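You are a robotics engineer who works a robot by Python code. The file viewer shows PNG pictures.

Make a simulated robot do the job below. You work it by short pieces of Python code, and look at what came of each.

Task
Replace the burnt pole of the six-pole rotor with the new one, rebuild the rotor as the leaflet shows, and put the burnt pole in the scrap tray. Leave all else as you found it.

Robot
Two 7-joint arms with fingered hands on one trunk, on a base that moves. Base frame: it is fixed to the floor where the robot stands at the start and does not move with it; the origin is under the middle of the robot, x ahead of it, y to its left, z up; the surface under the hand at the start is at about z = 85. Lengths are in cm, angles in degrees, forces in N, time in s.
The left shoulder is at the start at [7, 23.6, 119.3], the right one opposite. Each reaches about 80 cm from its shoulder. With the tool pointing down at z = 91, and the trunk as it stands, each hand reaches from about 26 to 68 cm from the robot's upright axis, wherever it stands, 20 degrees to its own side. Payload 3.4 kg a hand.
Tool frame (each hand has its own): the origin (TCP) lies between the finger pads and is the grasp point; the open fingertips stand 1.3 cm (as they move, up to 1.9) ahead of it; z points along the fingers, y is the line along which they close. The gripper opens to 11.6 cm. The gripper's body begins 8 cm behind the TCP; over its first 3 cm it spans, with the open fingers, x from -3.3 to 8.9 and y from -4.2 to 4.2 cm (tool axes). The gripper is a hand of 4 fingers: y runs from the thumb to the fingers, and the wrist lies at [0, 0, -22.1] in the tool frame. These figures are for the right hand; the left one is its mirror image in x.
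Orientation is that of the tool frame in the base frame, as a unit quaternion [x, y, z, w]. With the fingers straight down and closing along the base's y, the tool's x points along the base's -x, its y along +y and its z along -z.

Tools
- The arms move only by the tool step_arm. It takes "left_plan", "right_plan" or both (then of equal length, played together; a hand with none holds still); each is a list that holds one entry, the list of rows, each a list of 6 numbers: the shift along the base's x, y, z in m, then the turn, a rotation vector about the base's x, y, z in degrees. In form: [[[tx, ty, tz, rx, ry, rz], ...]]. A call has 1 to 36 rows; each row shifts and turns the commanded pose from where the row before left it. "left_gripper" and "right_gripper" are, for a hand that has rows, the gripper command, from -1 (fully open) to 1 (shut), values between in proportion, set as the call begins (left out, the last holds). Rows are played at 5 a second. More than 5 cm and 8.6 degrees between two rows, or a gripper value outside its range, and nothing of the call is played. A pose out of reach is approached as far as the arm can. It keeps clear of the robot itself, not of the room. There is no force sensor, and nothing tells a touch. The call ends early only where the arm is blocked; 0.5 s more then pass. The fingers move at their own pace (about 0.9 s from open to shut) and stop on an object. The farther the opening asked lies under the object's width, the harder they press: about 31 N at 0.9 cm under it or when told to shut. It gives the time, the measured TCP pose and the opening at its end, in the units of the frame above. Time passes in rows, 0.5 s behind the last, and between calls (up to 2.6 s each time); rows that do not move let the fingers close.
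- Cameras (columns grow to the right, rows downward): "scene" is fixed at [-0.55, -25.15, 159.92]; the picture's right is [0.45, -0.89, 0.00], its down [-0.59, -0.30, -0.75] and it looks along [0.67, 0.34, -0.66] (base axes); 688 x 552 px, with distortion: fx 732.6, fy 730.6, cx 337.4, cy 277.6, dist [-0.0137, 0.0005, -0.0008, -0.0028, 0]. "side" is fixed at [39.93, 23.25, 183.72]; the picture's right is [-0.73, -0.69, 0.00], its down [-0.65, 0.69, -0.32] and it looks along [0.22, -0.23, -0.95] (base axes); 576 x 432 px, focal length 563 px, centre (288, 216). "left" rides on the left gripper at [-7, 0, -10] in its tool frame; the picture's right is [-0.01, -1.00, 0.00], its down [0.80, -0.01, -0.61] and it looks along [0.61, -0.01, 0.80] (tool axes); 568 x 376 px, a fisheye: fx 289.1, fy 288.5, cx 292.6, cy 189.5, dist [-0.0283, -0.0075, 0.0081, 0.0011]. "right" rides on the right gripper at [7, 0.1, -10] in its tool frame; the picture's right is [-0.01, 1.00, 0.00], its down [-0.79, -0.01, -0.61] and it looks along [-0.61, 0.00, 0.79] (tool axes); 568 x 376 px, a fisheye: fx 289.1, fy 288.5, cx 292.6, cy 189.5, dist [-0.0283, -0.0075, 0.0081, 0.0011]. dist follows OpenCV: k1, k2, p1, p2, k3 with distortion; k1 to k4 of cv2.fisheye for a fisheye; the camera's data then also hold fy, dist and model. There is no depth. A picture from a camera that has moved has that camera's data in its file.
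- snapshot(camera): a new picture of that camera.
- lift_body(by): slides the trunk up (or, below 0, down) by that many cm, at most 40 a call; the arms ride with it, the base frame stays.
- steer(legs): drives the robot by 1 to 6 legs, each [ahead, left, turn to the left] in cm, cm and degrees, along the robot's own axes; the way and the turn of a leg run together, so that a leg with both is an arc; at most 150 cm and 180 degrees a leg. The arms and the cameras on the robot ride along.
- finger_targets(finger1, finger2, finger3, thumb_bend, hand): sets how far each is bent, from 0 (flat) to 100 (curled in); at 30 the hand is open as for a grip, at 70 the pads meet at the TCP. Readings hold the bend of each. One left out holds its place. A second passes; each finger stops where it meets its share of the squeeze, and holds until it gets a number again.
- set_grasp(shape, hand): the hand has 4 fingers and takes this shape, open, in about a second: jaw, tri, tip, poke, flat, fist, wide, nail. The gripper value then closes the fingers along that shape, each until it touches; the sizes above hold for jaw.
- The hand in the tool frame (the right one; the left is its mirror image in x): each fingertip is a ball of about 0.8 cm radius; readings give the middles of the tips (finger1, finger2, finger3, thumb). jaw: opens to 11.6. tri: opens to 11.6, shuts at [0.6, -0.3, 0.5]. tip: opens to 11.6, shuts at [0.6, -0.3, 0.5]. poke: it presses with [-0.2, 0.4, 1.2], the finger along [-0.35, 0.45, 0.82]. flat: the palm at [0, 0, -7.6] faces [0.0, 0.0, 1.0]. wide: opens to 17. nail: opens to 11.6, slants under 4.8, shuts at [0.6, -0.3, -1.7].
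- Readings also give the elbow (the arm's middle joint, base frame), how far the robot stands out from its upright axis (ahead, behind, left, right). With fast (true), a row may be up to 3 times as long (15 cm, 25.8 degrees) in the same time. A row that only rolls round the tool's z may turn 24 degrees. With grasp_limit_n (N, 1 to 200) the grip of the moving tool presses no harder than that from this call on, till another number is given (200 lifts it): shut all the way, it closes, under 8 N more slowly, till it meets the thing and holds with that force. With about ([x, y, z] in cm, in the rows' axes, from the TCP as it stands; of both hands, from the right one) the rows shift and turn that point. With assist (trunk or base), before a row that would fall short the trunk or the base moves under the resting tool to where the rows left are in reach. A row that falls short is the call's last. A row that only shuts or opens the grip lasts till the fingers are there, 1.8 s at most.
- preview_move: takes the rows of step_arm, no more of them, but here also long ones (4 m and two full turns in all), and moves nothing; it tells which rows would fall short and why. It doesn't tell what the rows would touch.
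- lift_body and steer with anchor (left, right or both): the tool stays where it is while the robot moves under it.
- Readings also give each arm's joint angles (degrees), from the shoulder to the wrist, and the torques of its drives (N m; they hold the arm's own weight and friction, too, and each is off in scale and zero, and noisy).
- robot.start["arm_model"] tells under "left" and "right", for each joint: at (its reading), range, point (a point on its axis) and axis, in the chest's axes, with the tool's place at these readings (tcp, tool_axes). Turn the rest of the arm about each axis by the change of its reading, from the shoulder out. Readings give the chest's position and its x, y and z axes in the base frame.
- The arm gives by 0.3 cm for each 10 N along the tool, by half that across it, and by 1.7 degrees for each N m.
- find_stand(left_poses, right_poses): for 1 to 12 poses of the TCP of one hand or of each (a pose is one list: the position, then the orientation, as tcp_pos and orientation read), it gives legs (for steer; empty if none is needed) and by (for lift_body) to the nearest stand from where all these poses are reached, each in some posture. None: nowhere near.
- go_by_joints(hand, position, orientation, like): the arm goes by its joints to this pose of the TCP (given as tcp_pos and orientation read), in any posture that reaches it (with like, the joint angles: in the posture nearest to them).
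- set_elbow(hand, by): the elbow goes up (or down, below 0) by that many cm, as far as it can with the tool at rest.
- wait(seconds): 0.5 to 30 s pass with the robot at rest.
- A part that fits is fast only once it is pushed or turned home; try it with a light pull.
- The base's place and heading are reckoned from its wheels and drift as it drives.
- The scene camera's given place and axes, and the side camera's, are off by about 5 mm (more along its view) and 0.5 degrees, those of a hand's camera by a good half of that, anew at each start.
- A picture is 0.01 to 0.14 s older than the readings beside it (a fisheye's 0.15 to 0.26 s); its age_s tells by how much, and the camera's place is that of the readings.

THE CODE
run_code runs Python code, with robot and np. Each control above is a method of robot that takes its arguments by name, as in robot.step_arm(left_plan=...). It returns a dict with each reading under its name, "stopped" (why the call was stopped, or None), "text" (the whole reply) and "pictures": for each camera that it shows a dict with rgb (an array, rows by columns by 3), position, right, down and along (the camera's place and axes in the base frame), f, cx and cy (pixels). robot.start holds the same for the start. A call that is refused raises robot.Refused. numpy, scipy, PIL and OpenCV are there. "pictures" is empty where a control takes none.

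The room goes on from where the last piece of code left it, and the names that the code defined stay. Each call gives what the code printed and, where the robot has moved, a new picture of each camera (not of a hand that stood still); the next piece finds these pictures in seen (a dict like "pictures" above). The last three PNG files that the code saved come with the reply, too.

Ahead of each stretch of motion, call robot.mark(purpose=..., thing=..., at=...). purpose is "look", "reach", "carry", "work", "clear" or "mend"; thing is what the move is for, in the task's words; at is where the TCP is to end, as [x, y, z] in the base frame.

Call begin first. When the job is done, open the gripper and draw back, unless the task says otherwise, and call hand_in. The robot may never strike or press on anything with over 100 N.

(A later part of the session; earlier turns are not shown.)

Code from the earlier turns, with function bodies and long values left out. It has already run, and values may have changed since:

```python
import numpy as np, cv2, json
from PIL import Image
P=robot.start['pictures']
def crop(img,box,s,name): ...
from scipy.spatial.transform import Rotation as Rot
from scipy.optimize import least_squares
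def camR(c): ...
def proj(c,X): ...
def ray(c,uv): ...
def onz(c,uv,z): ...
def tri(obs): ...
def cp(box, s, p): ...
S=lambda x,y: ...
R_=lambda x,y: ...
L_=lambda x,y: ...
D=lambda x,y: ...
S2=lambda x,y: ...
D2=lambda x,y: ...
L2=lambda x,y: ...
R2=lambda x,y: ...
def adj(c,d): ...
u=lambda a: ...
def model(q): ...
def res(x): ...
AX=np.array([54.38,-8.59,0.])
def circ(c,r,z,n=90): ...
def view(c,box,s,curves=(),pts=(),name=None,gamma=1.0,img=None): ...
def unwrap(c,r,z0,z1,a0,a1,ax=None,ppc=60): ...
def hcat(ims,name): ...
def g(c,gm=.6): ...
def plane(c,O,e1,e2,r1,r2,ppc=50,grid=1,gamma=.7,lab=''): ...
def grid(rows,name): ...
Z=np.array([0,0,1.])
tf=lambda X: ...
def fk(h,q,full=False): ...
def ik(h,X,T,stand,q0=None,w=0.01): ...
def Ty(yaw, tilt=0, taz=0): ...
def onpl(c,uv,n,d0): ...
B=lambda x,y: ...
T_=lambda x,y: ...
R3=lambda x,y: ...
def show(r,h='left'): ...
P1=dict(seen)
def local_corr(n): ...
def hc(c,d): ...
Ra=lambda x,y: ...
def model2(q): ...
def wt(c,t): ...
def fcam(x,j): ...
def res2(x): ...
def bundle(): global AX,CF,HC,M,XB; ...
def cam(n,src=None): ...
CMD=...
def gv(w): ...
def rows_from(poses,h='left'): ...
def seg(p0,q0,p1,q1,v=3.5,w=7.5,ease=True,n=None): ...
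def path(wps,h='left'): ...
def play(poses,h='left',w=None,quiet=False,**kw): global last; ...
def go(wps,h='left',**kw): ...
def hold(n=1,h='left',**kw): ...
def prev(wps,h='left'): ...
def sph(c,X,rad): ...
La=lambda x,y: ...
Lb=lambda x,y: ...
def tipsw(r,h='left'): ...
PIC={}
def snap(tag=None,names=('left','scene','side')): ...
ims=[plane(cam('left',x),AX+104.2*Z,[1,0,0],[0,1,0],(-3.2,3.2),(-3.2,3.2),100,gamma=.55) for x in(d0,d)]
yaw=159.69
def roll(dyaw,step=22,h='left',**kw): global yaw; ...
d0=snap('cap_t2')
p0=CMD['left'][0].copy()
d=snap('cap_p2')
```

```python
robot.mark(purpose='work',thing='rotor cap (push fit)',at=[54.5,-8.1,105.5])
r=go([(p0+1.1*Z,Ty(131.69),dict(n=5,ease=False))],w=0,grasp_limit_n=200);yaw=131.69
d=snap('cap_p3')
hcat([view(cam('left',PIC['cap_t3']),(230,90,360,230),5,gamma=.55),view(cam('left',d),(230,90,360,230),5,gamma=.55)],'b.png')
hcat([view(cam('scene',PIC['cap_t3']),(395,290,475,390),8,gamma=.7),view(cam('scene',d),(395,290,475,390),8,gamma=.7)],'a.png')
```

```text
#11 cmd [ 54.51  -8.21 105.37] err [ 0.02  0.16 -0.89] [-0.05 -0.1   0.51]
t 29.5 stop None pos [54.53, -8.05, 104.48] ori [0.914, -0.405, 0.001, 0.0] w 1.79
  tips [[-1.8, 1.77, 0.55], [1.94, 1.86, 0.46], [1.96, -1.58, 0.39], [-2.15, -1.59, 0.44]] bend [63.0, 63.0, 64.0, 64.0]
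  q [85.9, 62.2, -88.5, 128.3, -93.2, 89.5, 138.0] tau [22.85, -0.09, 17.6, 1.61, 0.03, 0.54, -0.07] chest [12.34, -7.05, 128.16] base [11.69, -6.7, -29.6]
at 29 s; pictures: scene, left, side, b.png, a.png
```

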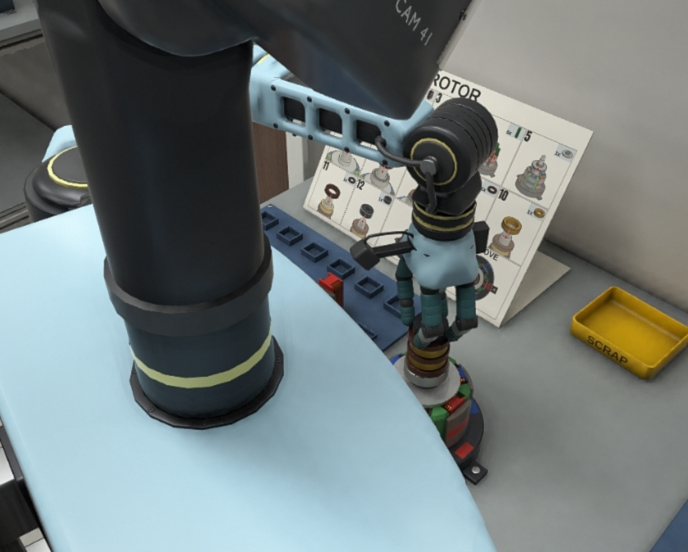

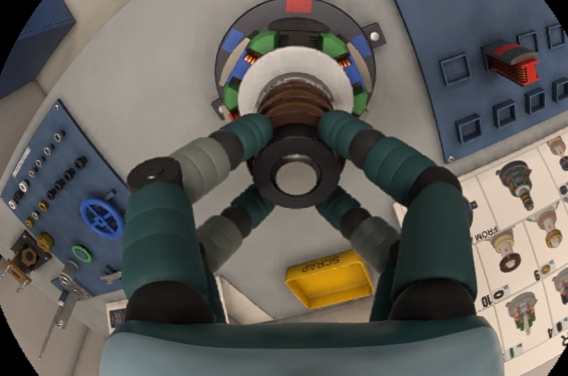

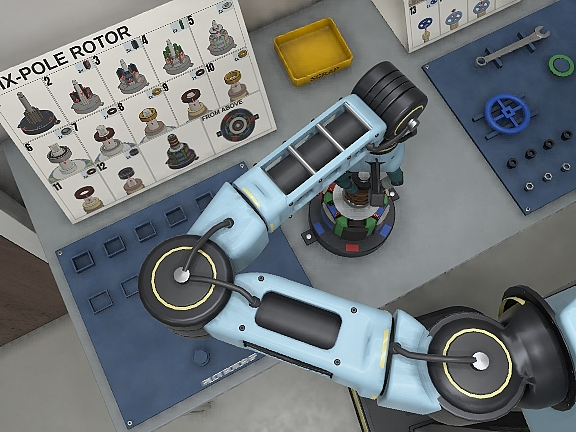

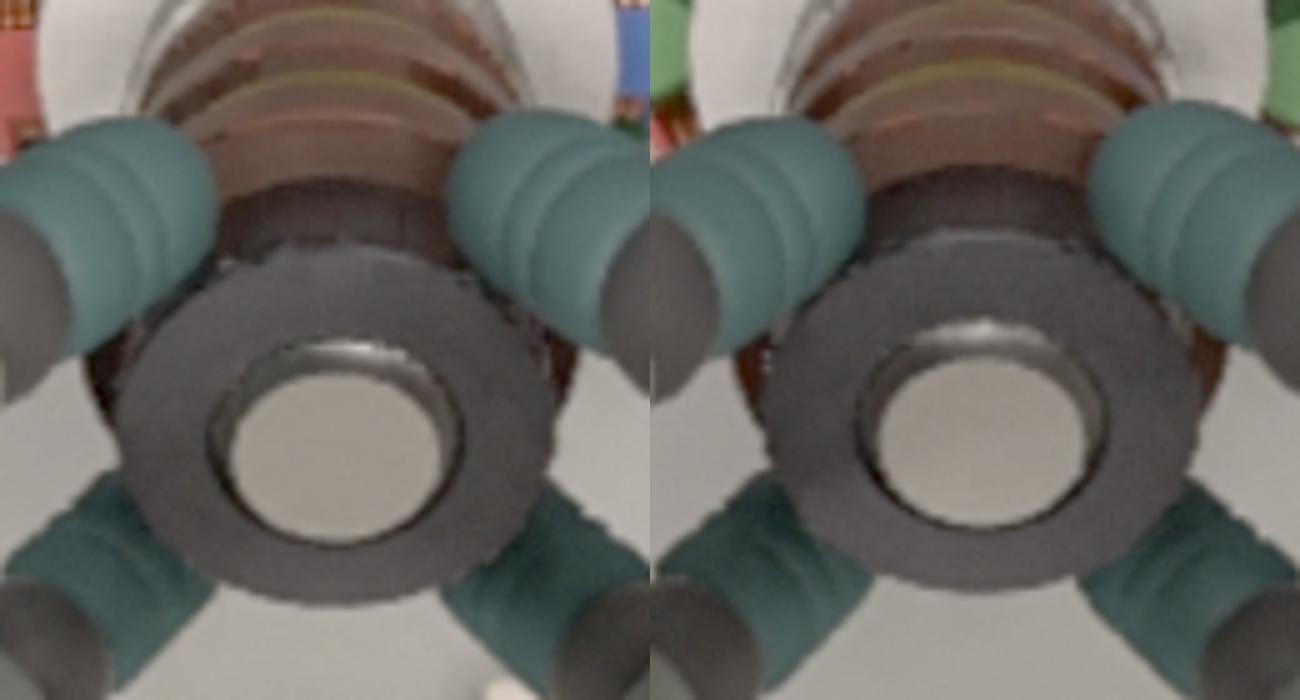

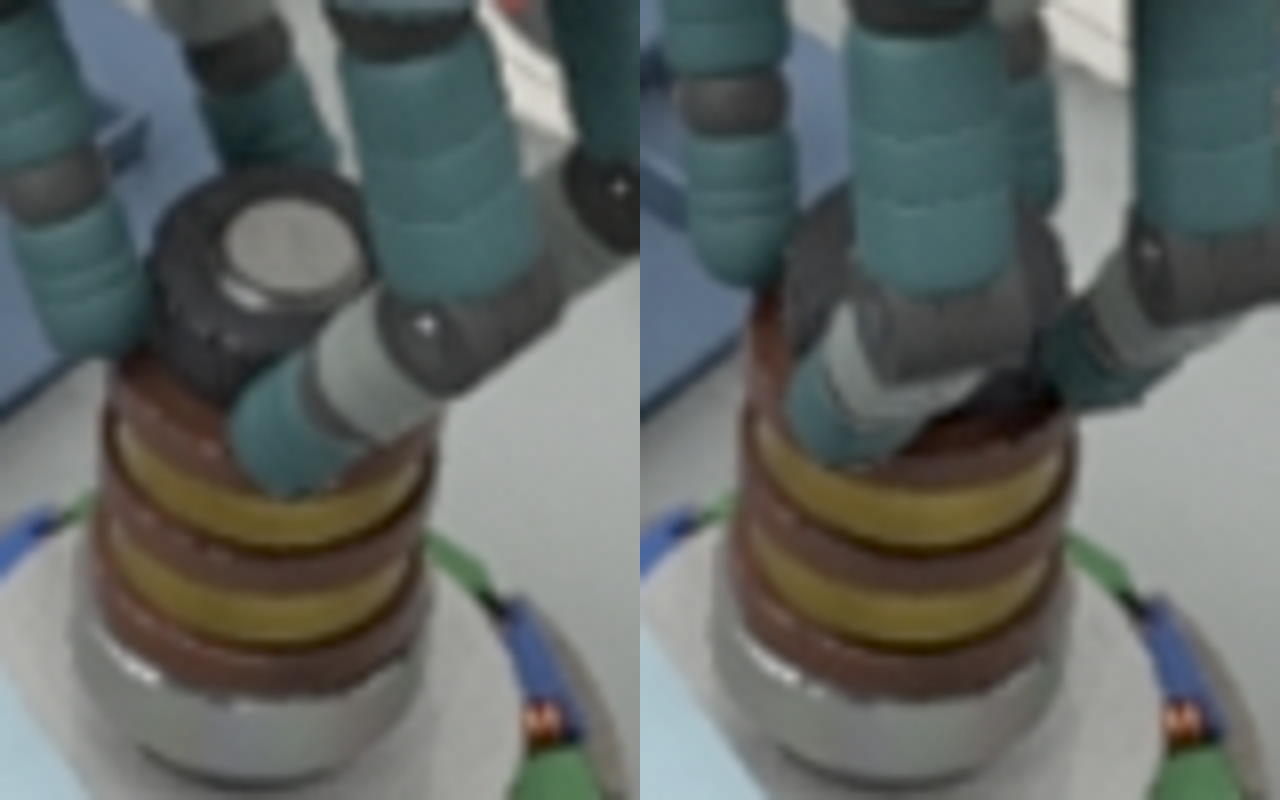

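```python
r=go([(p0,None,dict(n=2,ease=False))])
def polar(c,cen,z,r0,r1,a0,ppc=120):
    rr=np.arange(r1,r0,-1/ppc);an=np.radians(a0+np.linspace(-180,180,1300))
    A,Rr=np.meshgrid(an,rr);X=np.stack([cen[0]+Rr*np.cos(A),cen[1]+Rr*np.sin(A),np.full(A.shape,z)],-1)
    p=proj(c,X.reshape(-1,3)).reshape(*A.shape,2).astype(np.float32)
    return cv2.remap(c['rgb'].astype(np.float32).mean(2),p[...,0],p[...,1],cv2.INTER_CUBIC)
rows=[]
for tag,a0 in(('cap_t0',131.7),('cap_t1',159.7),('cap_t2',-150.3),('cap_t3',159.7),('cap_p2',159.7),('cap_p3',131.7)):
    c=cam('left',PIC[tag]);a=c['rgb'].astype(np.float32).mean(2)[115:215,245:350]
    a=np.clip(a,20,90);hp=cv2.GaussianBlur(a,(0,0),.8)
    m=np.median(a[75:88,35:65]);rows.append(Image.fromarray(np.clip((hp-m)*9+128,0,255).astype(np.uint8)).convert('RGB').resize((462,440),Image.BICUBIC))
grid([rows[:3],rows[3:]],'a.png')
```

```text
#12 cmd [ 54.51  -8.21 104.27] err [-0.    0.18  0.19] [-0.09 -0.21  0.26]
t 30.2 stop None pos [54.51, -8.03, 104.46] ori [0.913, -0.407, 0.002, 0.0] w 1.8
  tips [[-1.8, 1.77, 0.55], [1.94, 1.86, 0.46], [1.96, -1.58, 0.39], [-2.15, -1.59, 0.44]] bend [63.0, 63.0, 64.0, 64.0]
  q [85.5, 62.3, -88.5, 127.9, -93.5, 89.3, 137.2] tau [10.32, -0.29, 5.92, 1.17, 0.89, 0.32, -0.01] chest [12.05, -7.0, 128.37] base [11.69, -6.7, -29.6]
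at 30 s; pictures: scene, side, a.png
```

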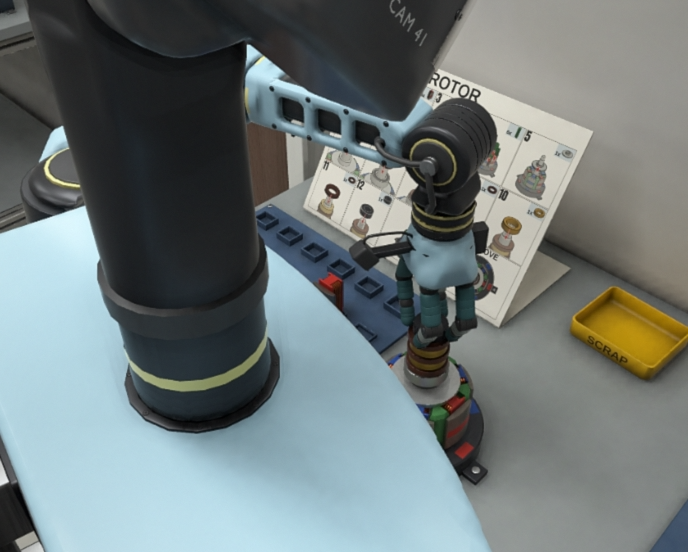

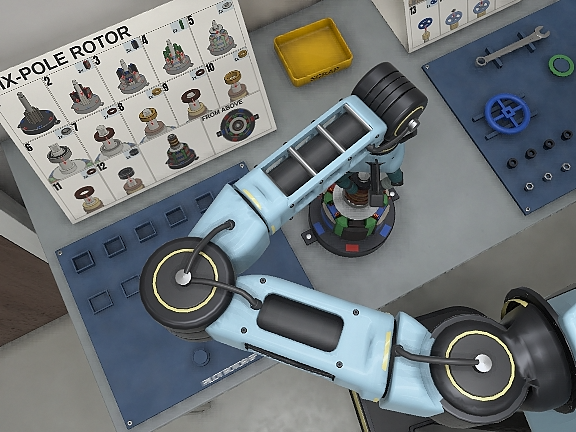

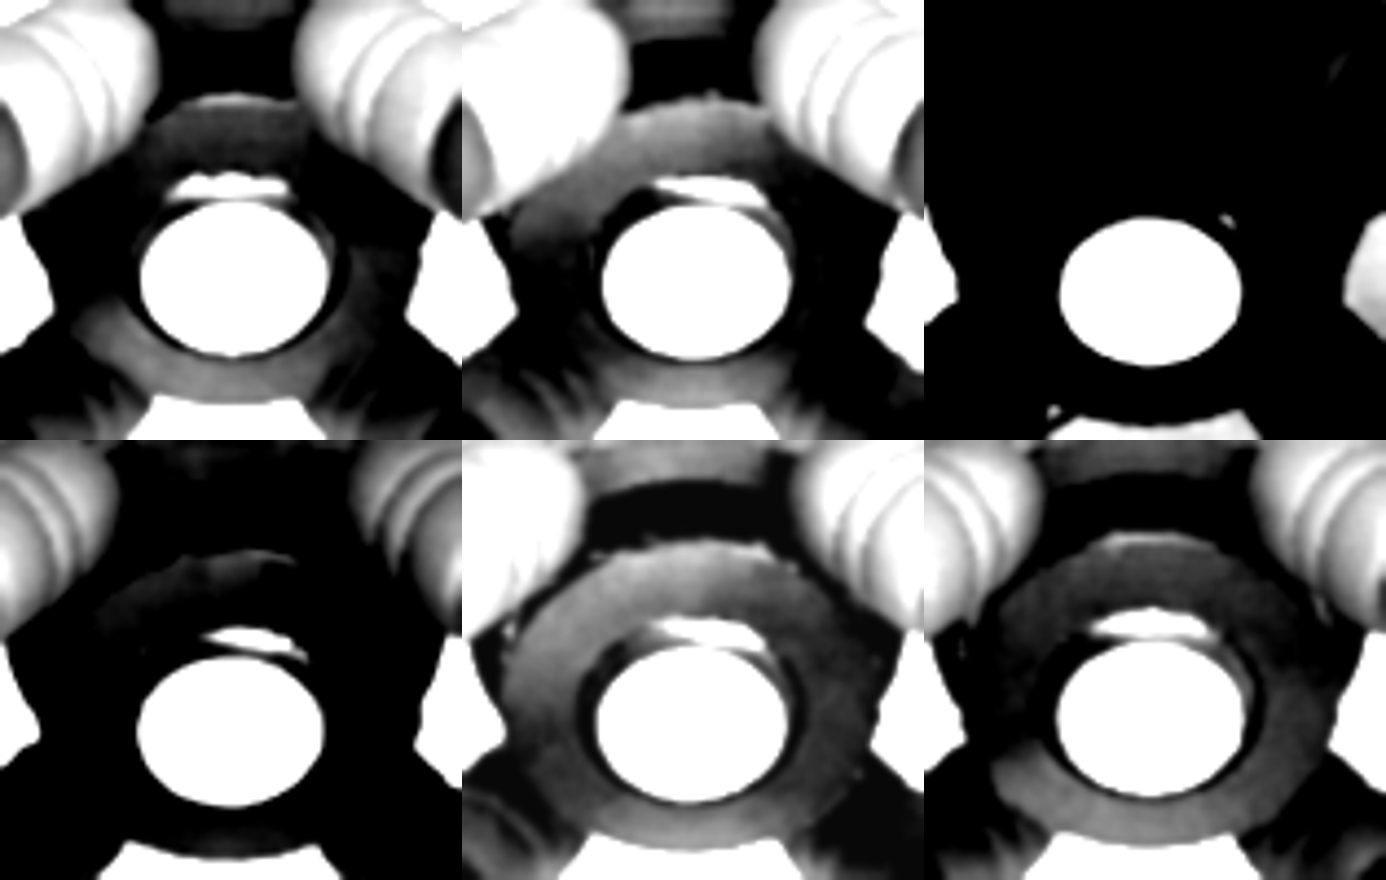

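```python
def shaft_px(c,seed=None):
    a=c['rgb'].astype(np.float32).mean(2)
    p=proj(c,AX+104.59*Z)[0] if seed is None else seed
    x,y=int(p[0]),int(p[1]);sub=a[y-32:y+33,x-32:x+33];v=np.median(sub[29:36,29:36])
    m=(sub>v*.72).astype(np.uint8);m=cv2.morphologyEx(m,cv2.MORPH_OPEN,np.ones((5,5),np.uint8))
    n,lab=cv2.connectedComponents(m);ys,xs=np.nonzero(lab==lab[32,32])
    return np.array([xs.mean()+x-32,ys.mean()+y-32]),np.sqrt(len(xs)/np.pi)
rows=[]
for tag,a0 in(('cap_grip',131.7),('cap_t0',131.7),('cap_t1',159.7),('cap_w1',-150.3),('cap_t2',-150.3),('cap_t3',159.7),('cap_p2',159.7),('cap_p3',131.7)):
    c=cam('left',PIC[tag]);uv,rad=shaft_px(c);ax=onz(c,uv,104.59);print(tag,uv.round(1),rad.round(2),ax.round(2))
    c2=dict(c);c2['rgb']=np.clip((c['rgb'].astype(float)-8)*5,0,255).astype(np.uint8)
    rows.append([unwrap(c2,1.88,102.9,104.5,a0-45,a0+45,ax=ax,ppc=200)])
grid([rows[0]+rows[1],rows[2]+rows[3],rows[4]+rows[5],rows[6]+rows[7]],'a.png')
rows=[]
for src in (P,P1,PIC['cap_t1'],PIC['cap_t3']):
    c=cam('scene',src);c['rgb']=np.clip((c['rgb'].astype(float)-15)*4,0,255).astype(np.uint8);rows.append([unwrap(c,1.88,102.9,104.5,120,270,ppc=200)])
grid(rows,'b.png')
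```

```text
cap_grip [297.3 178.7] 18.21 [ 54.49  -8.13 104.59]
cap_t0 [297.6 178.1] 18.08 [ 54.65  -8.23 104.59]
cap_t1 [297.5 178.8] 18.18 [ 54.47  -8.07 104.59]
cap_w1 [295.9 181.9] 18.36 [ 54.47  -8.15 104.59]
cap_t2 [295.8 181. ] 18.38 [ 54.46  -8.15 104.59]
cap_t3 [296.8 180.9] 18.31 [ 54.55  -8.16 104.59]
cap_p2 [296.6 179.3] 18.25 [ 54.6   -8.25 104.59]
cap_p3 [295.9 178. ] 18.15 [ 54.48  -8.03 104.59]
at 30 s; pictures: a.png, b.png
```

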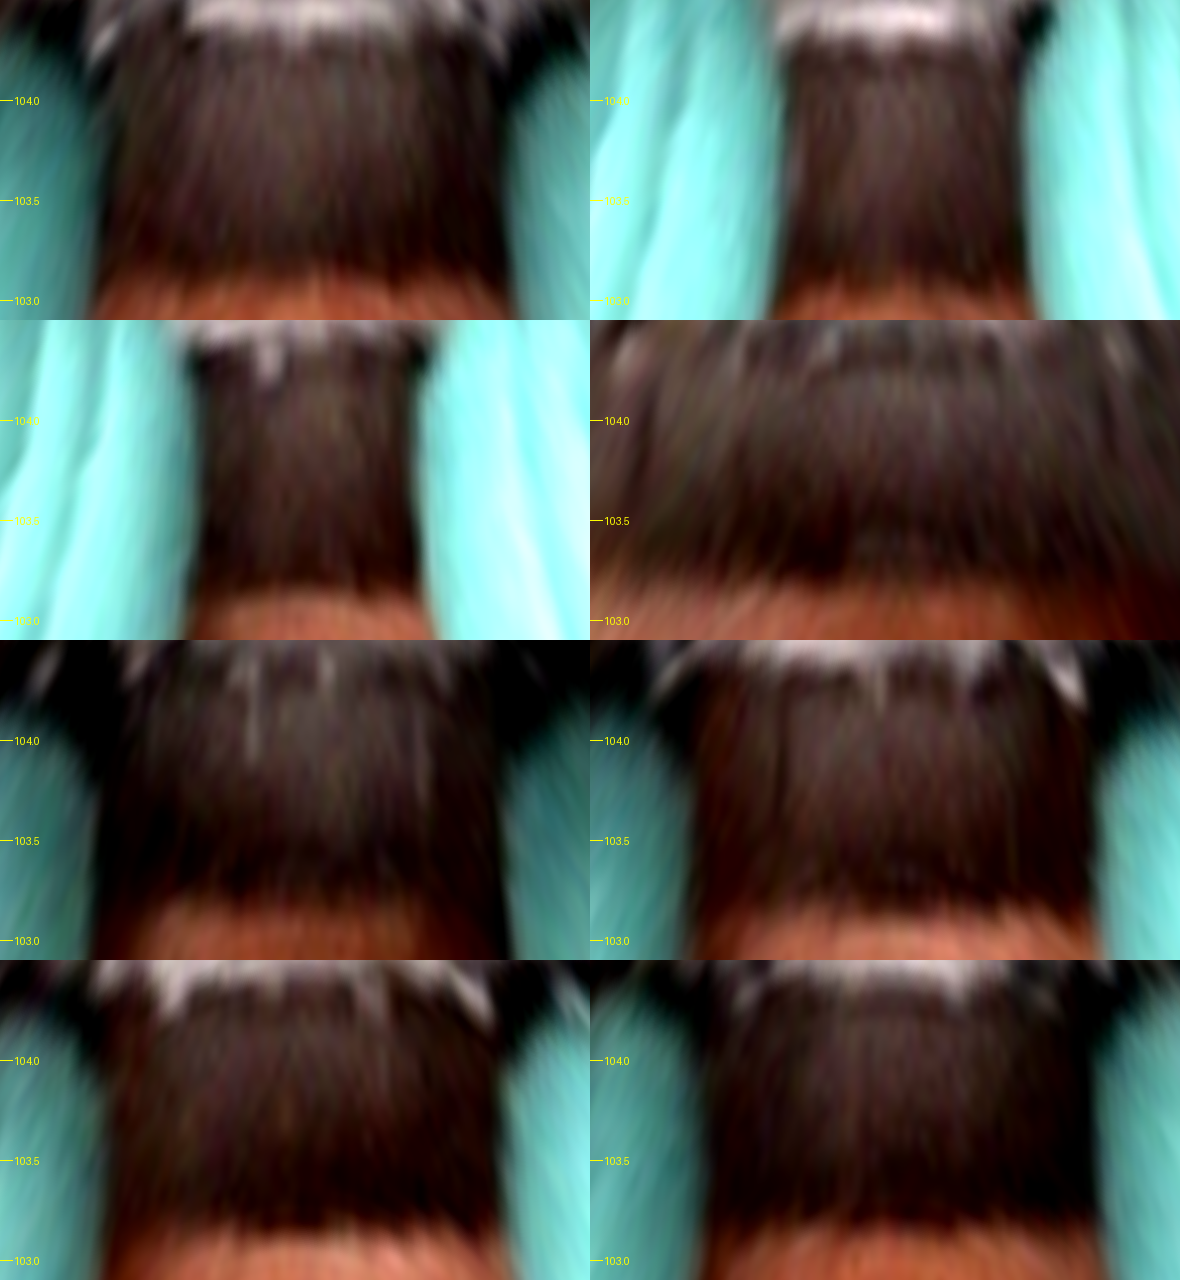

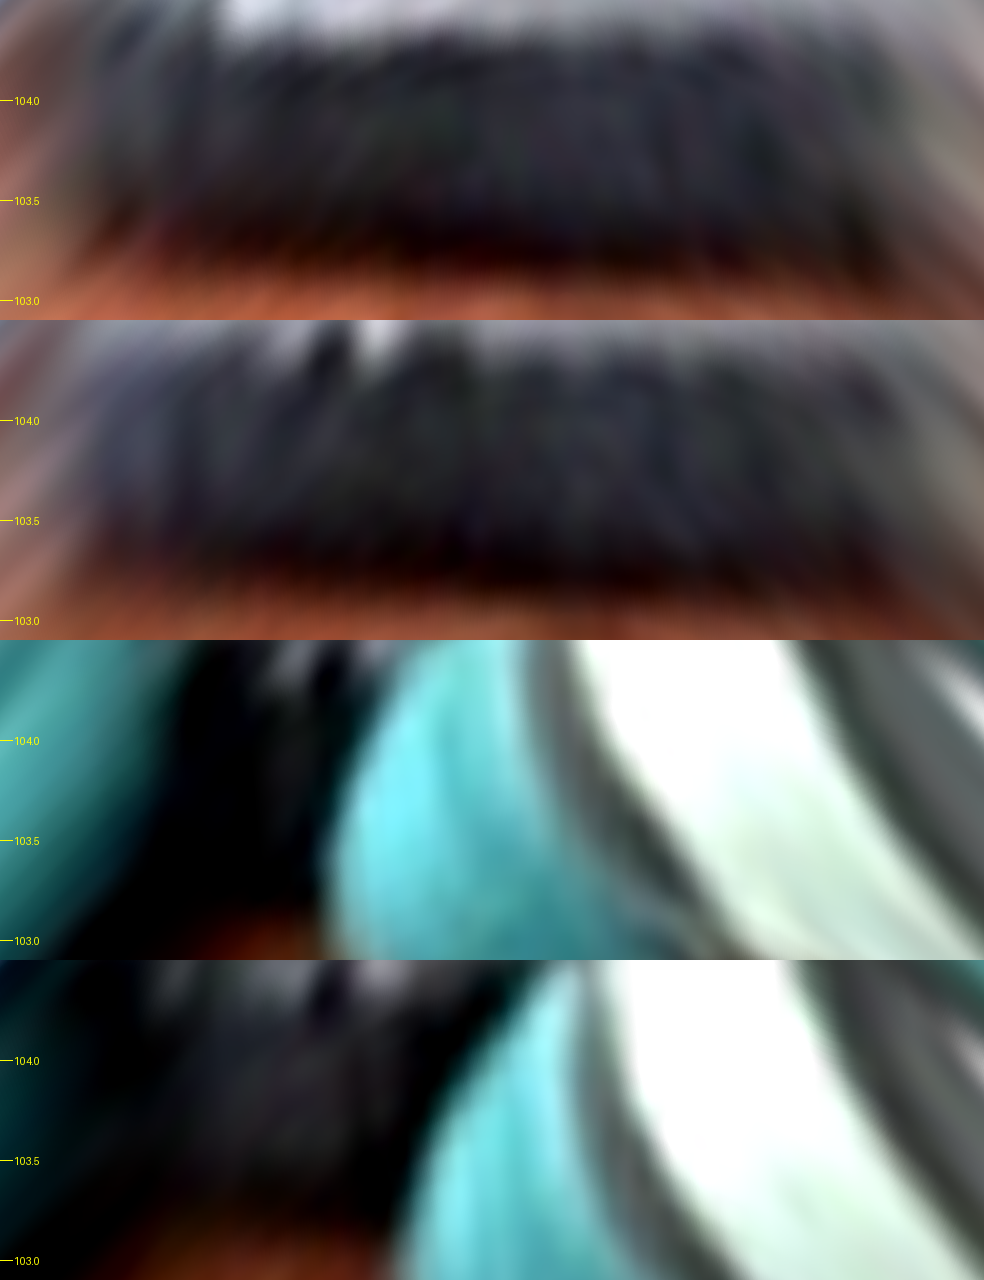

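```python
r=go([(p0+.9*Z,None,dict(n=2,ease=False)),(p0+1.6*Z,None,dict(n=4,ease=False))])
d=snap('cap_p4')
hcat([view(cam('left',PIC['cap_p3']),(230,90,360,230),5,gamma=.55),view(cam('left',d),(230,90,360,230),5,gamma=.55)],'b.png')
```

```text
#13 cmd [ 54.51  -8.21 105.87] err [ 0.03  0.07 -1.13] [ 0.14  0.31 -0.21]
t 31.8 stop None pos [54.54, -8.14, 104.74] ori [0.912, -0.411, -0.003, 0.0] w 1.56
  tips [[-1.86, 1.52, 0.4], [1.86, 1.4, 0.44], [1.88, -1.28, 0.28], [-2.01, -1.11, 0.29]] bend [66.0, 66.0, 67.0, 66.0]
  q [85.9, 62.5, -87.9, 128.5, -92.5, 90.0, 137.1] tau [22.55, 0.51, 17.79, 1.89, 1.16, 1.76, 0.22] chest [12.48, -7.07, 128.26] base [11.69, -6.7, -29.6]
at 32 s; pictures: scene, side, b.png
```

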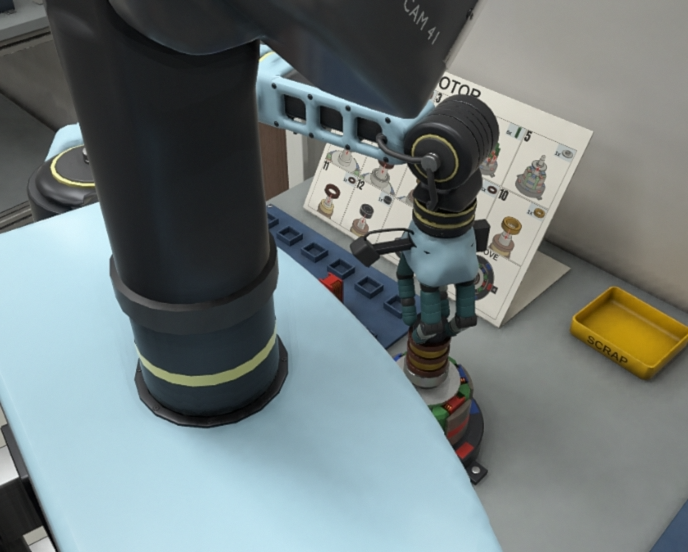

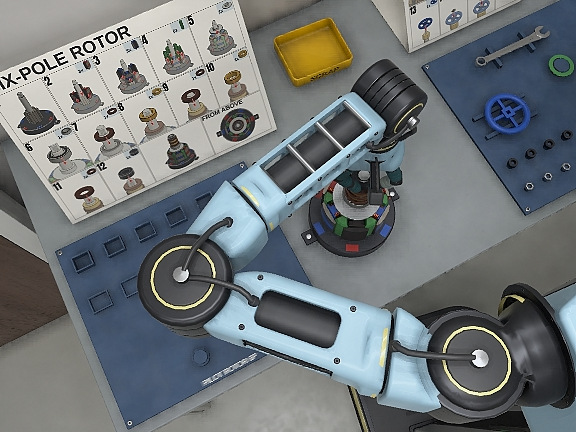

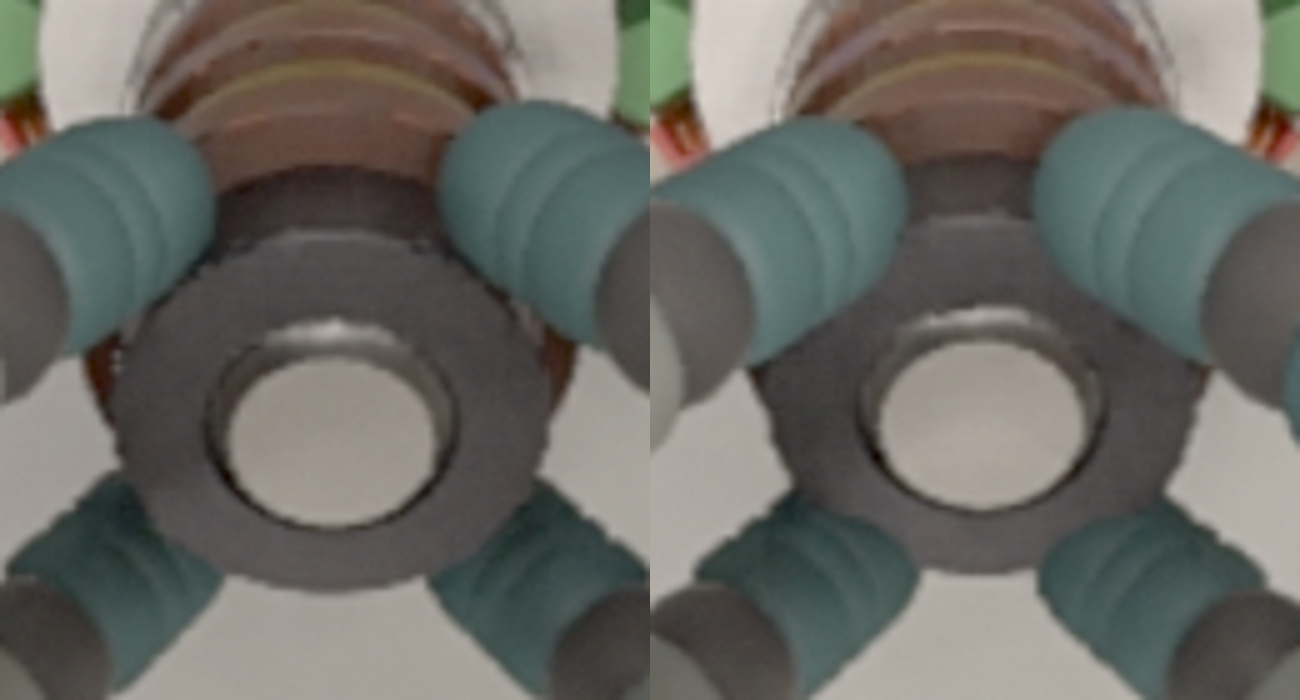

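```python
r=go([(p0+.35*Z,None,dict(n=2,ease=False))])
view(P1['right'],(185,205,400,325),6,name='a.png')
view(P['side'],(395,0,530,55),10,name='b.png')
view(PIC['cap_t1']['left'],(0,225,140,350),9,name='c.png')
```

```text
#14 cmd [ 54.51  -8.21 104.62] err [-0.08  0.25  0.09] [-0.05 -0.1  -0.36]
t 32.6 stop None pos [54.43, -7.96, 104.71] ori [0.911, -0.412, 0.001, 0.0] w 1.56
  tips [[-1.86, 1.52, 0.4], [1.89, 1.34, 0.4], [1.88, -1.28, 0.28], [-2.14, -1.03, 0.21]] bend [66.0, 67.0, 67.0, 66.0]
  q [85.4, 62.4, -87.9, 127.9, -93.1, 89.6, 136.5] tau [11.86, -0.25, 7.13, 1.56, 1.21, 0.99, 0.25] chest [12.01, -6.95, 128.19] base [11.69, -6.7, -29.6]
at 33 s; pictures: scene, side, a.png, b.png, c.png
```

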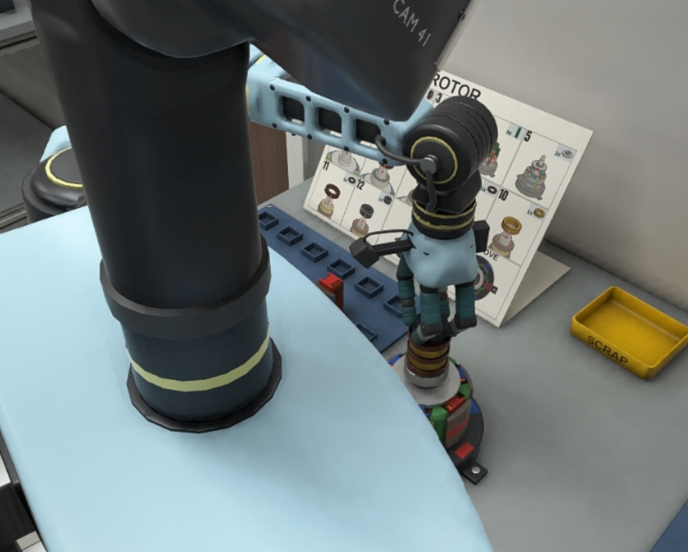

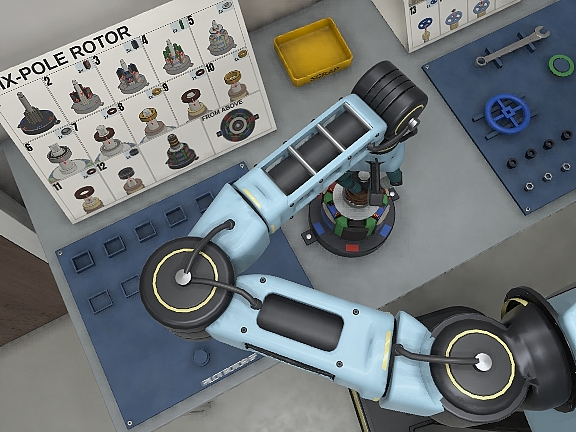

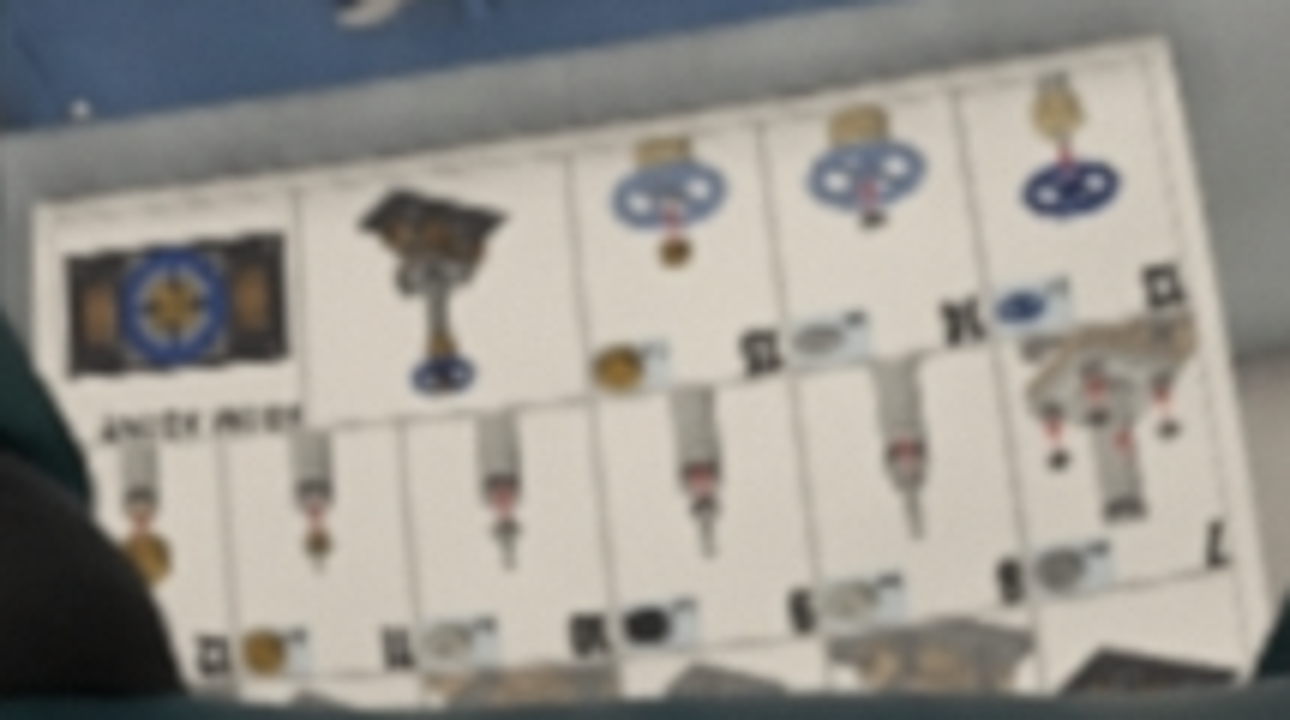

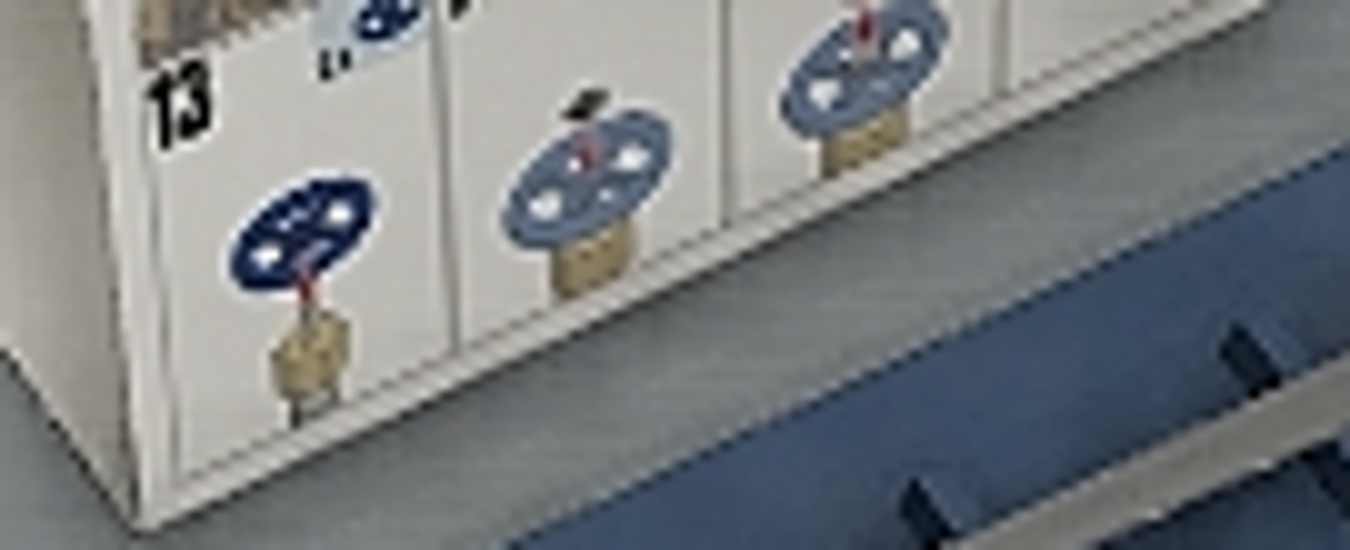

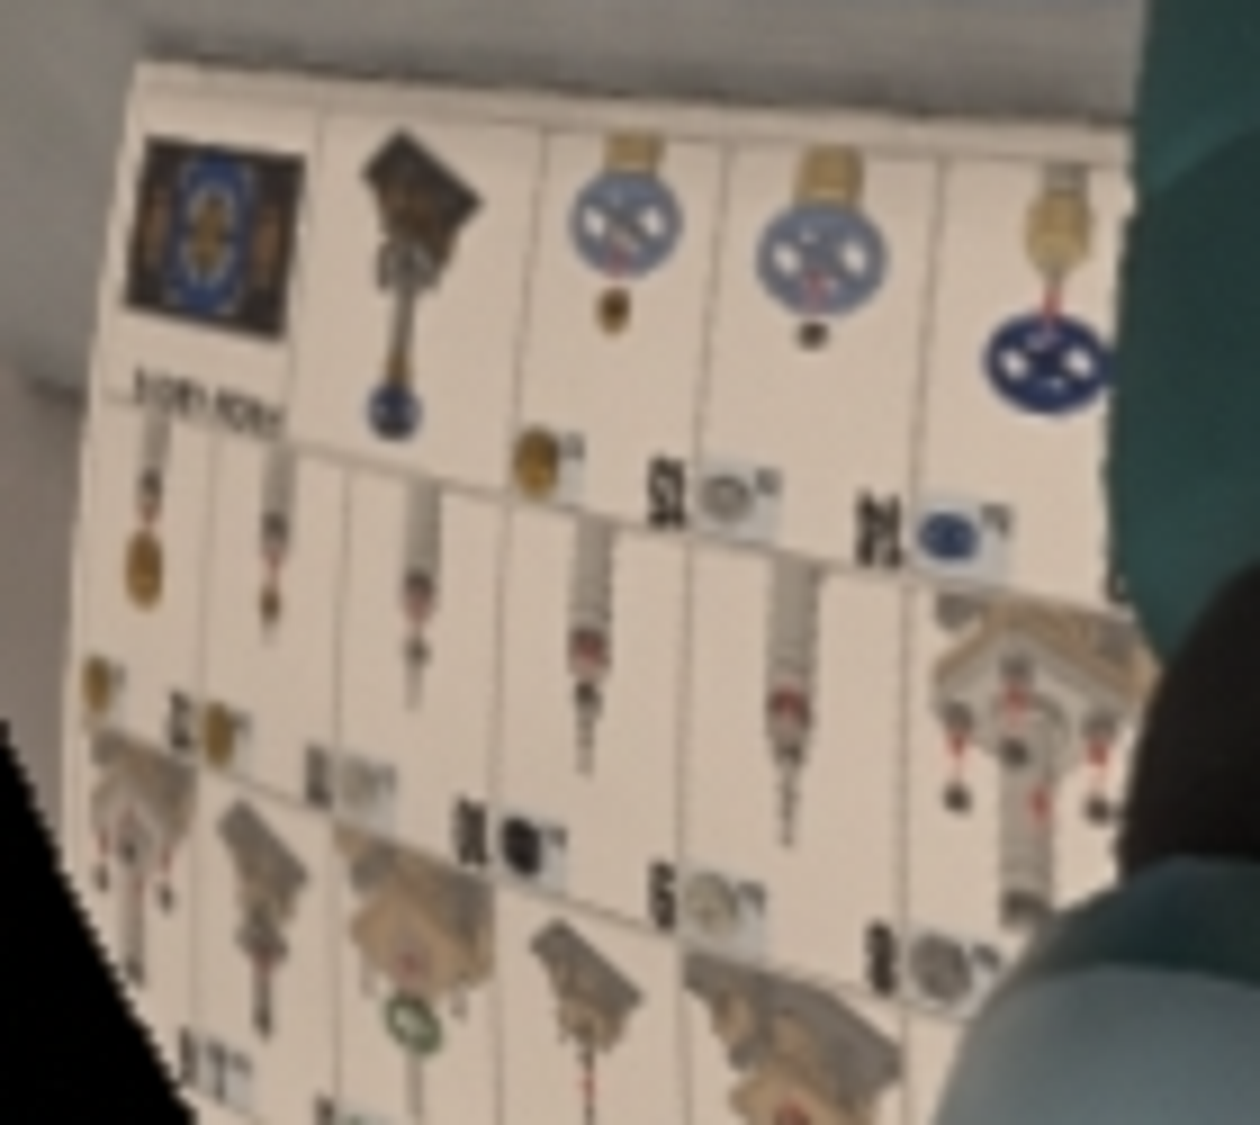

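```python
from scipy.ndimage import map_coordinates,gaussian_filter1d
def edges(c,cen,r,z,angs,span=.25,sign=0,chan=None,minc=2.):
    # sub-pixel edge points near a level circle; sign>0: brighter outside
    img=c['rgb'].astype(float);img=img.mean(2) if chan is None else img@np.array(chan,float)
    out=[];ds=np.linspace(-span,span,41)
    for a in angs:
        X=np.array([cen[0],cen[1],z])+(r+ds)[:,None]*u(a);p=proj(c,X)
        if p.min()<1 or p[:,0].max()>img.shape[1]-2 or p[:,1].max()>img.shape[0]-2: continue
        v=map_coordinates(img,[p[:,1],p[:,0]],order=3,prefilter=False);gr=gaussian_filter1d(v,1.5,order=1,mode='nearest')*40
        s=gr*sign if sign else np.abs(gr);i=int(np.argmax(s))
        if 0<i<40 and s[i]>minc:
            o=.5*(s[i-1]-s[i+1])/(s[i-1]-2*s[i]+s[i+1]);out.append(p[i]+o*(p[i+1]-p[i-1])/2)
    return np.array(out)
def fitc(c,pts,z,r=None,c0=None):
    X=np.array([onz(c,p,z) for p in pts])[:,:2];c0=X.mean(0) if c0 is None else np.array(c0[:2])
    f=(lambda x:np.linalg.norm(X-x[:2],axis=1)-(x[2] if r is None else r))
    s=least_squares(f,np.r_[c0,2.] if r is None else c0,loss='soft_l1',f_scale=.02)
    return s.x,np.median(np.abs(s.fun))
PIC['cap_rel']=dict(seen,left=robot.snapshot(camera='left')['pictures']['left'])
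for tag,a0 in(('cap_grip',131.7),('cap_pull',131.7),('cap_t0',131.7),('cap_t1',159.7),('cap_w1',-150.3),('cap_t2',-150.3),('cap_t3',159.7),('cap_p2',159.7),('cap_p3',131.7),('cap_p4',131.7),('cap_rel',131.7)):
    c=cam('left',PIC[tag]);uv,rad=shaft_px(c);ax=onz(c,uv,104.59)
    e=edges(c,ax,.87,104.59,np.arange(0,360,6),.15,-1);s,m=fitc(c,e,104.59);ax=np.r_[s[:2],0]
    e2=edges(c,ax,1.87,104.25,a0+180+np.arange(-14,15,2),.2,1);X=np.array([onz(c,p,104.25) for p in e2])
    far=np.mean(np.linalg.norm(X[:,:2]-s[:2],axis=1))
    e3=edges(c,ax,1.87,103.0,a0+np.arange(-10,11,2),.2,1,chan=[1,0,-.5]);X=np.array([onz(c,p,103.0) for p in e3])
    near=np.mean(np.linalg.norm(X[:,:2]-s[:2],axis=1))
    e4=edges(c,ax,1.08,104.25,a0+np.r_[np.arange(60,121,5),np.arange(-120,-59,5)],.08,1);s4,m4=fitc(c,e4,104.25)
    print(tag,s.round(3),round(m,3),'far rim %.3f near foot %.3f'%(far,near),'hole off',np.dot(s4[:2]-s[:2],-u(a0)[:2]).round(3),s4[2].round(3))
```

```text
cap_grip [54.508 -8.158  0.858] 0.006 far rim 1.934 near foot 1.872 hole off 0.045 1.118
cap_pull [54.543 -8.149  0.859] 0.004 far rim 1.952 near foot 1.875 hole off 0.05 1.122
cap_t0 [54.666 -8.257  0.866] 0.004 far rim 1.947 near foot 1.892 hole off 0.034 1.129
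cap_t1 [54.51  -8.083  0.862] 0.004 far rim 1.944 near foot 1.865 hole off 0.081 1.113
cap_w1 [54.499 -8.133  0.852] 0.005 far rim 1.929 near foot 1.845 hole off 0.075 1.109
cap_t2 [54.492 -8.122  0.854] 0.004 far rim 1.944 near foot 1.849 hole off 0.075 1.112
cap_t3 [54.586 -8.173  0.86 ] 0.005 far rim 1.958 near foot 1.871 hole off 0.074 1.118
cap_p2 [54.639 -8.262  0.861] 0.006 far rim 1.949 near foot 1.865 hole off 0.077 1.117
cap_p3 [54.499 -8.059  0.853] 0.005 far rim 1.941 near foot 1.851 hole off 0.075 1.109
cap_p4 [54.559 -8.153  0.859] 0.005 far rim 1.937 near foot 1.875 hole off 0.041 1.125
cap_rel [54.463 -8.249  0.857] 0.006 far rim 1.941 near foot 1.859 hole off 0.052 1.12
at 33 s; pictures: none, as the robot has not moved
```

```python
robot.mark(purpose='work',thing='rotor cap (knurled nut)',at=[54.5,-8.1,104.2])
r=hold(1,w=4.2,quiet=True)
p0=np.array([54.58,-8.30,104.15])
r=go([(p0,Ty(yaw-8),dict(n=1))],quiet=True);yaw-=8
r=roll(-150.3-yaw)
r=hold(1,w=0,grasp_limit_n=200)
snap('cap_u0')
r=roll(8,step=2)
def capmeas(tag,a0):
    c=cam('left',PIC[tag]);uv,rad=shaft_px(c);ax=onz(c,uv,104.59)
    e=edges(c,ax,.87,104.59,np.arange(0,360,6),.15,-1);s,m=fitc(c,e,104.59);ax=np.r_[s[:2],0]
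    e2=edges(c,ax,1.97,104.25,a0+180+np.arange(-14,15,2),.25,1);X=np.array([onz(c,p,104.25) for p in e2])
    print(tag,s.round(3),'far rim %.3f'%np.mean(np.linalg.norm(X[:,:2]-s[:2],axis=1)))
snap('cap_u1');capmeas('cap_u0',-150.3);capmeas('cap_u1',yaw)
hcat([view(cam('left',PIC[t]),(230,90,360,230),5,gamma=.55) for t in('cap_u0','cap_u1')],'b.png')
```

```text
#17 cmd [ 54.58  -8.3  104.15] err [-0.19  0.25 -0.14] [ 0.22  0.06 -0.27]
t 38.1 stop None pos [54.39, -8.05, 104.01] ori [0.967, 0.254, 0.0, -0.002] w 4.31
  tips [[-1.97, 2.87, 0.37], [1.92, 2.94, 0.4], [1.9, -2.92, 0.54], [-1.92, -2.94, 0.36]] bend [55.0, 55.0, 55.0, 55.0]
  q [87.0, 61.9, -90.7, 127.3, -93.2, 88.3, -145.3] tau [11.81, -0.25, 7.36, 0.71, 0.37, 0.15, 0.05] chest [11.98, -6.95, 128.25] base [11.69, -6.7, -29.6]
#18 cmd [ 54.58  -8.3  104.15] err [-0.17  0.11  0.17] [ 0.14 -0.08 -0.04]
t 39.5 stop None pos [54.41, -8.19, 104.32] ori [0.967, 0.256, 0.001, -0.001] w 1.86
  tips [[-1.87, 1.76, 0.5], [1.92, 1.79, 0.49], [1.96, -1.82, 0.53], [-1.9, -1.81, 0.51]] bend [63.0, 63.0, 63.0, 63.0]
  q [87.1, 61.8, -90.6, 127.3, -93.1, 88.4, -145.2] tau [10.19, -0.27, 6.35, 0.22, 0.41, -0.04, 0.06] chest [11.94, -6.85, 128.37] base [11.69, -6.7, -29.6]
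#19 cmd [ 54.58  -8.3  104.15] err [-0.14  0.14  0.16] [ 0.22  0.07 -0.5 ]
t 40.9 stop None pos [54.44, -8.16, 104.31] ori [0.948, 0.319, 0.0, -0.002] w 1.92
  tips [[-1.87, 1.76, 0.5], [1.92, 1.79, 0.49], [1.96, -1.82, 0.53], [-2.05, -1.75, 0.45]] bend [63.0, 63.0, 63.0, 63.0]
  q [86.8, 61.9, -90.2, 127.4, -93.1, 88.6, -137.5] tau [10.26, 0.13, 6.49, 1.64, 0.66, -0.03, 0.19] chest [11.94, -7.01, 128.3] base [11.69, -6.7, -29.6]
cap_u0 [54.528 -8.121  0.862] far rim 1.948
cap_u1 [54.381 -8.176  0.854] far rim 1.936
at 41 s; pictures: scene, left, side, b.png
```

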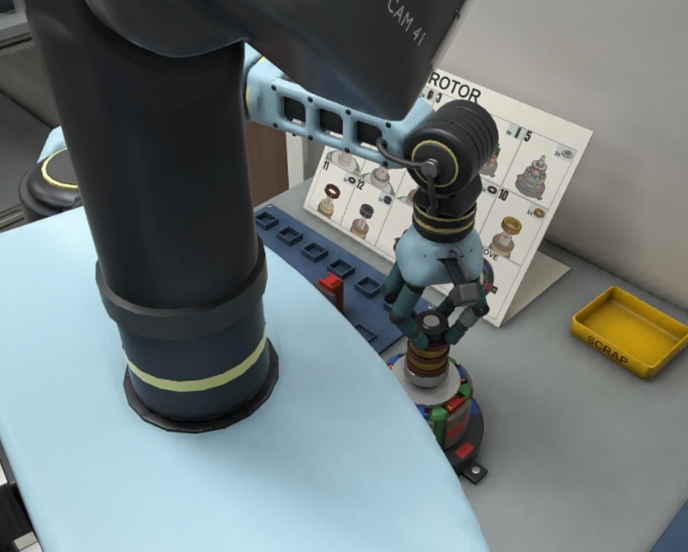

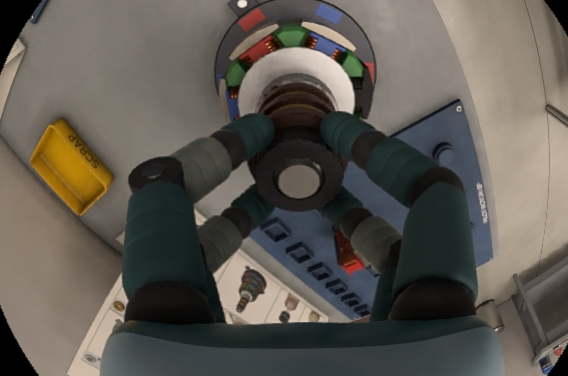

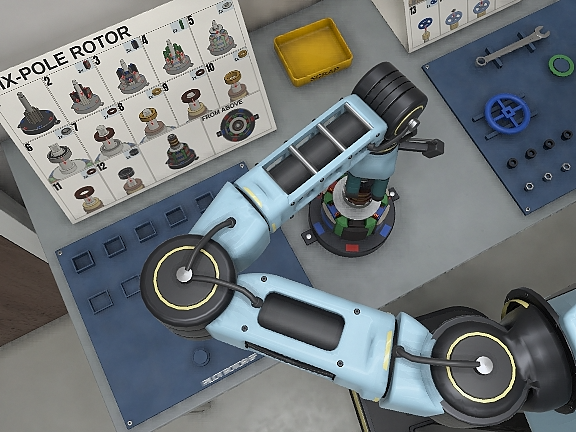

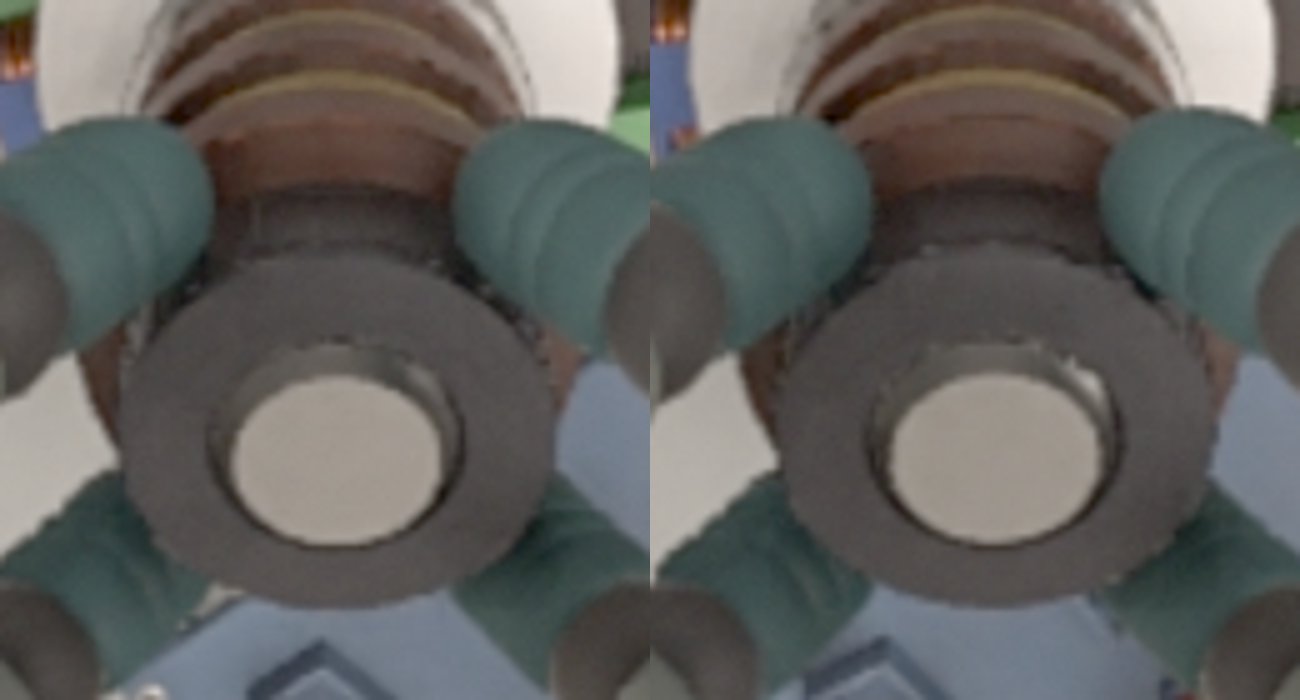

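```python
rows=[]
for tag in('cap_w1','cap_t2','cap_u0','cap_u1'):
    c=cam('left',PIC[tag]);uv,rad=shaft_px(c);ax=onz(c,uv,104.59)
    e=edges(c,ax,.87,104.59,np.arange(0,360,6),.15,-1);s,m=fitc(c,e,104.59);ax=np.r_[s[:2],0]
    c2=dict(c);c2['rgb']=np.clip((c['rgb'].astype(float)-10)*5,0,255).astype(np.uint8)
    rows.append([unwrap(c2,1.88,103.2,104.7,-150-100,-150+100,ax=ax,ppc=200)])
grid(rows,'a.png')
rows=[]
for tag in('cap_w1','cap_t2','cap_u0','cap_u1'):
    c=cam('left',PIC[tag]);uv,rad=shaft_px(c);ax=onz(c,uv,104.59)
    e=edges(c,ax,.87,104.59,np.arange(0,360,6),.15,-1);s,m=fitc(c,e,104.59);ax=np.r_[s[:2],0]
    a=polar(c,ax,104.25,1.6,2.2,-150+180,ppc=400);rows.append([Image.fromarray(np.clip((a-10)*3,0,255).astype(np.uint8)).convert('RGB')])
grid(rows,'b.png')
hcat([view(cam('scene',PIC[t]),(408,305,452,345),8,gamma=.5) for t in('cap_w1','cap_t2','cap_u0','cap_u1')],'c.png')
```

```text
at 41 s; pictures: a.png, b.png, c.png
```

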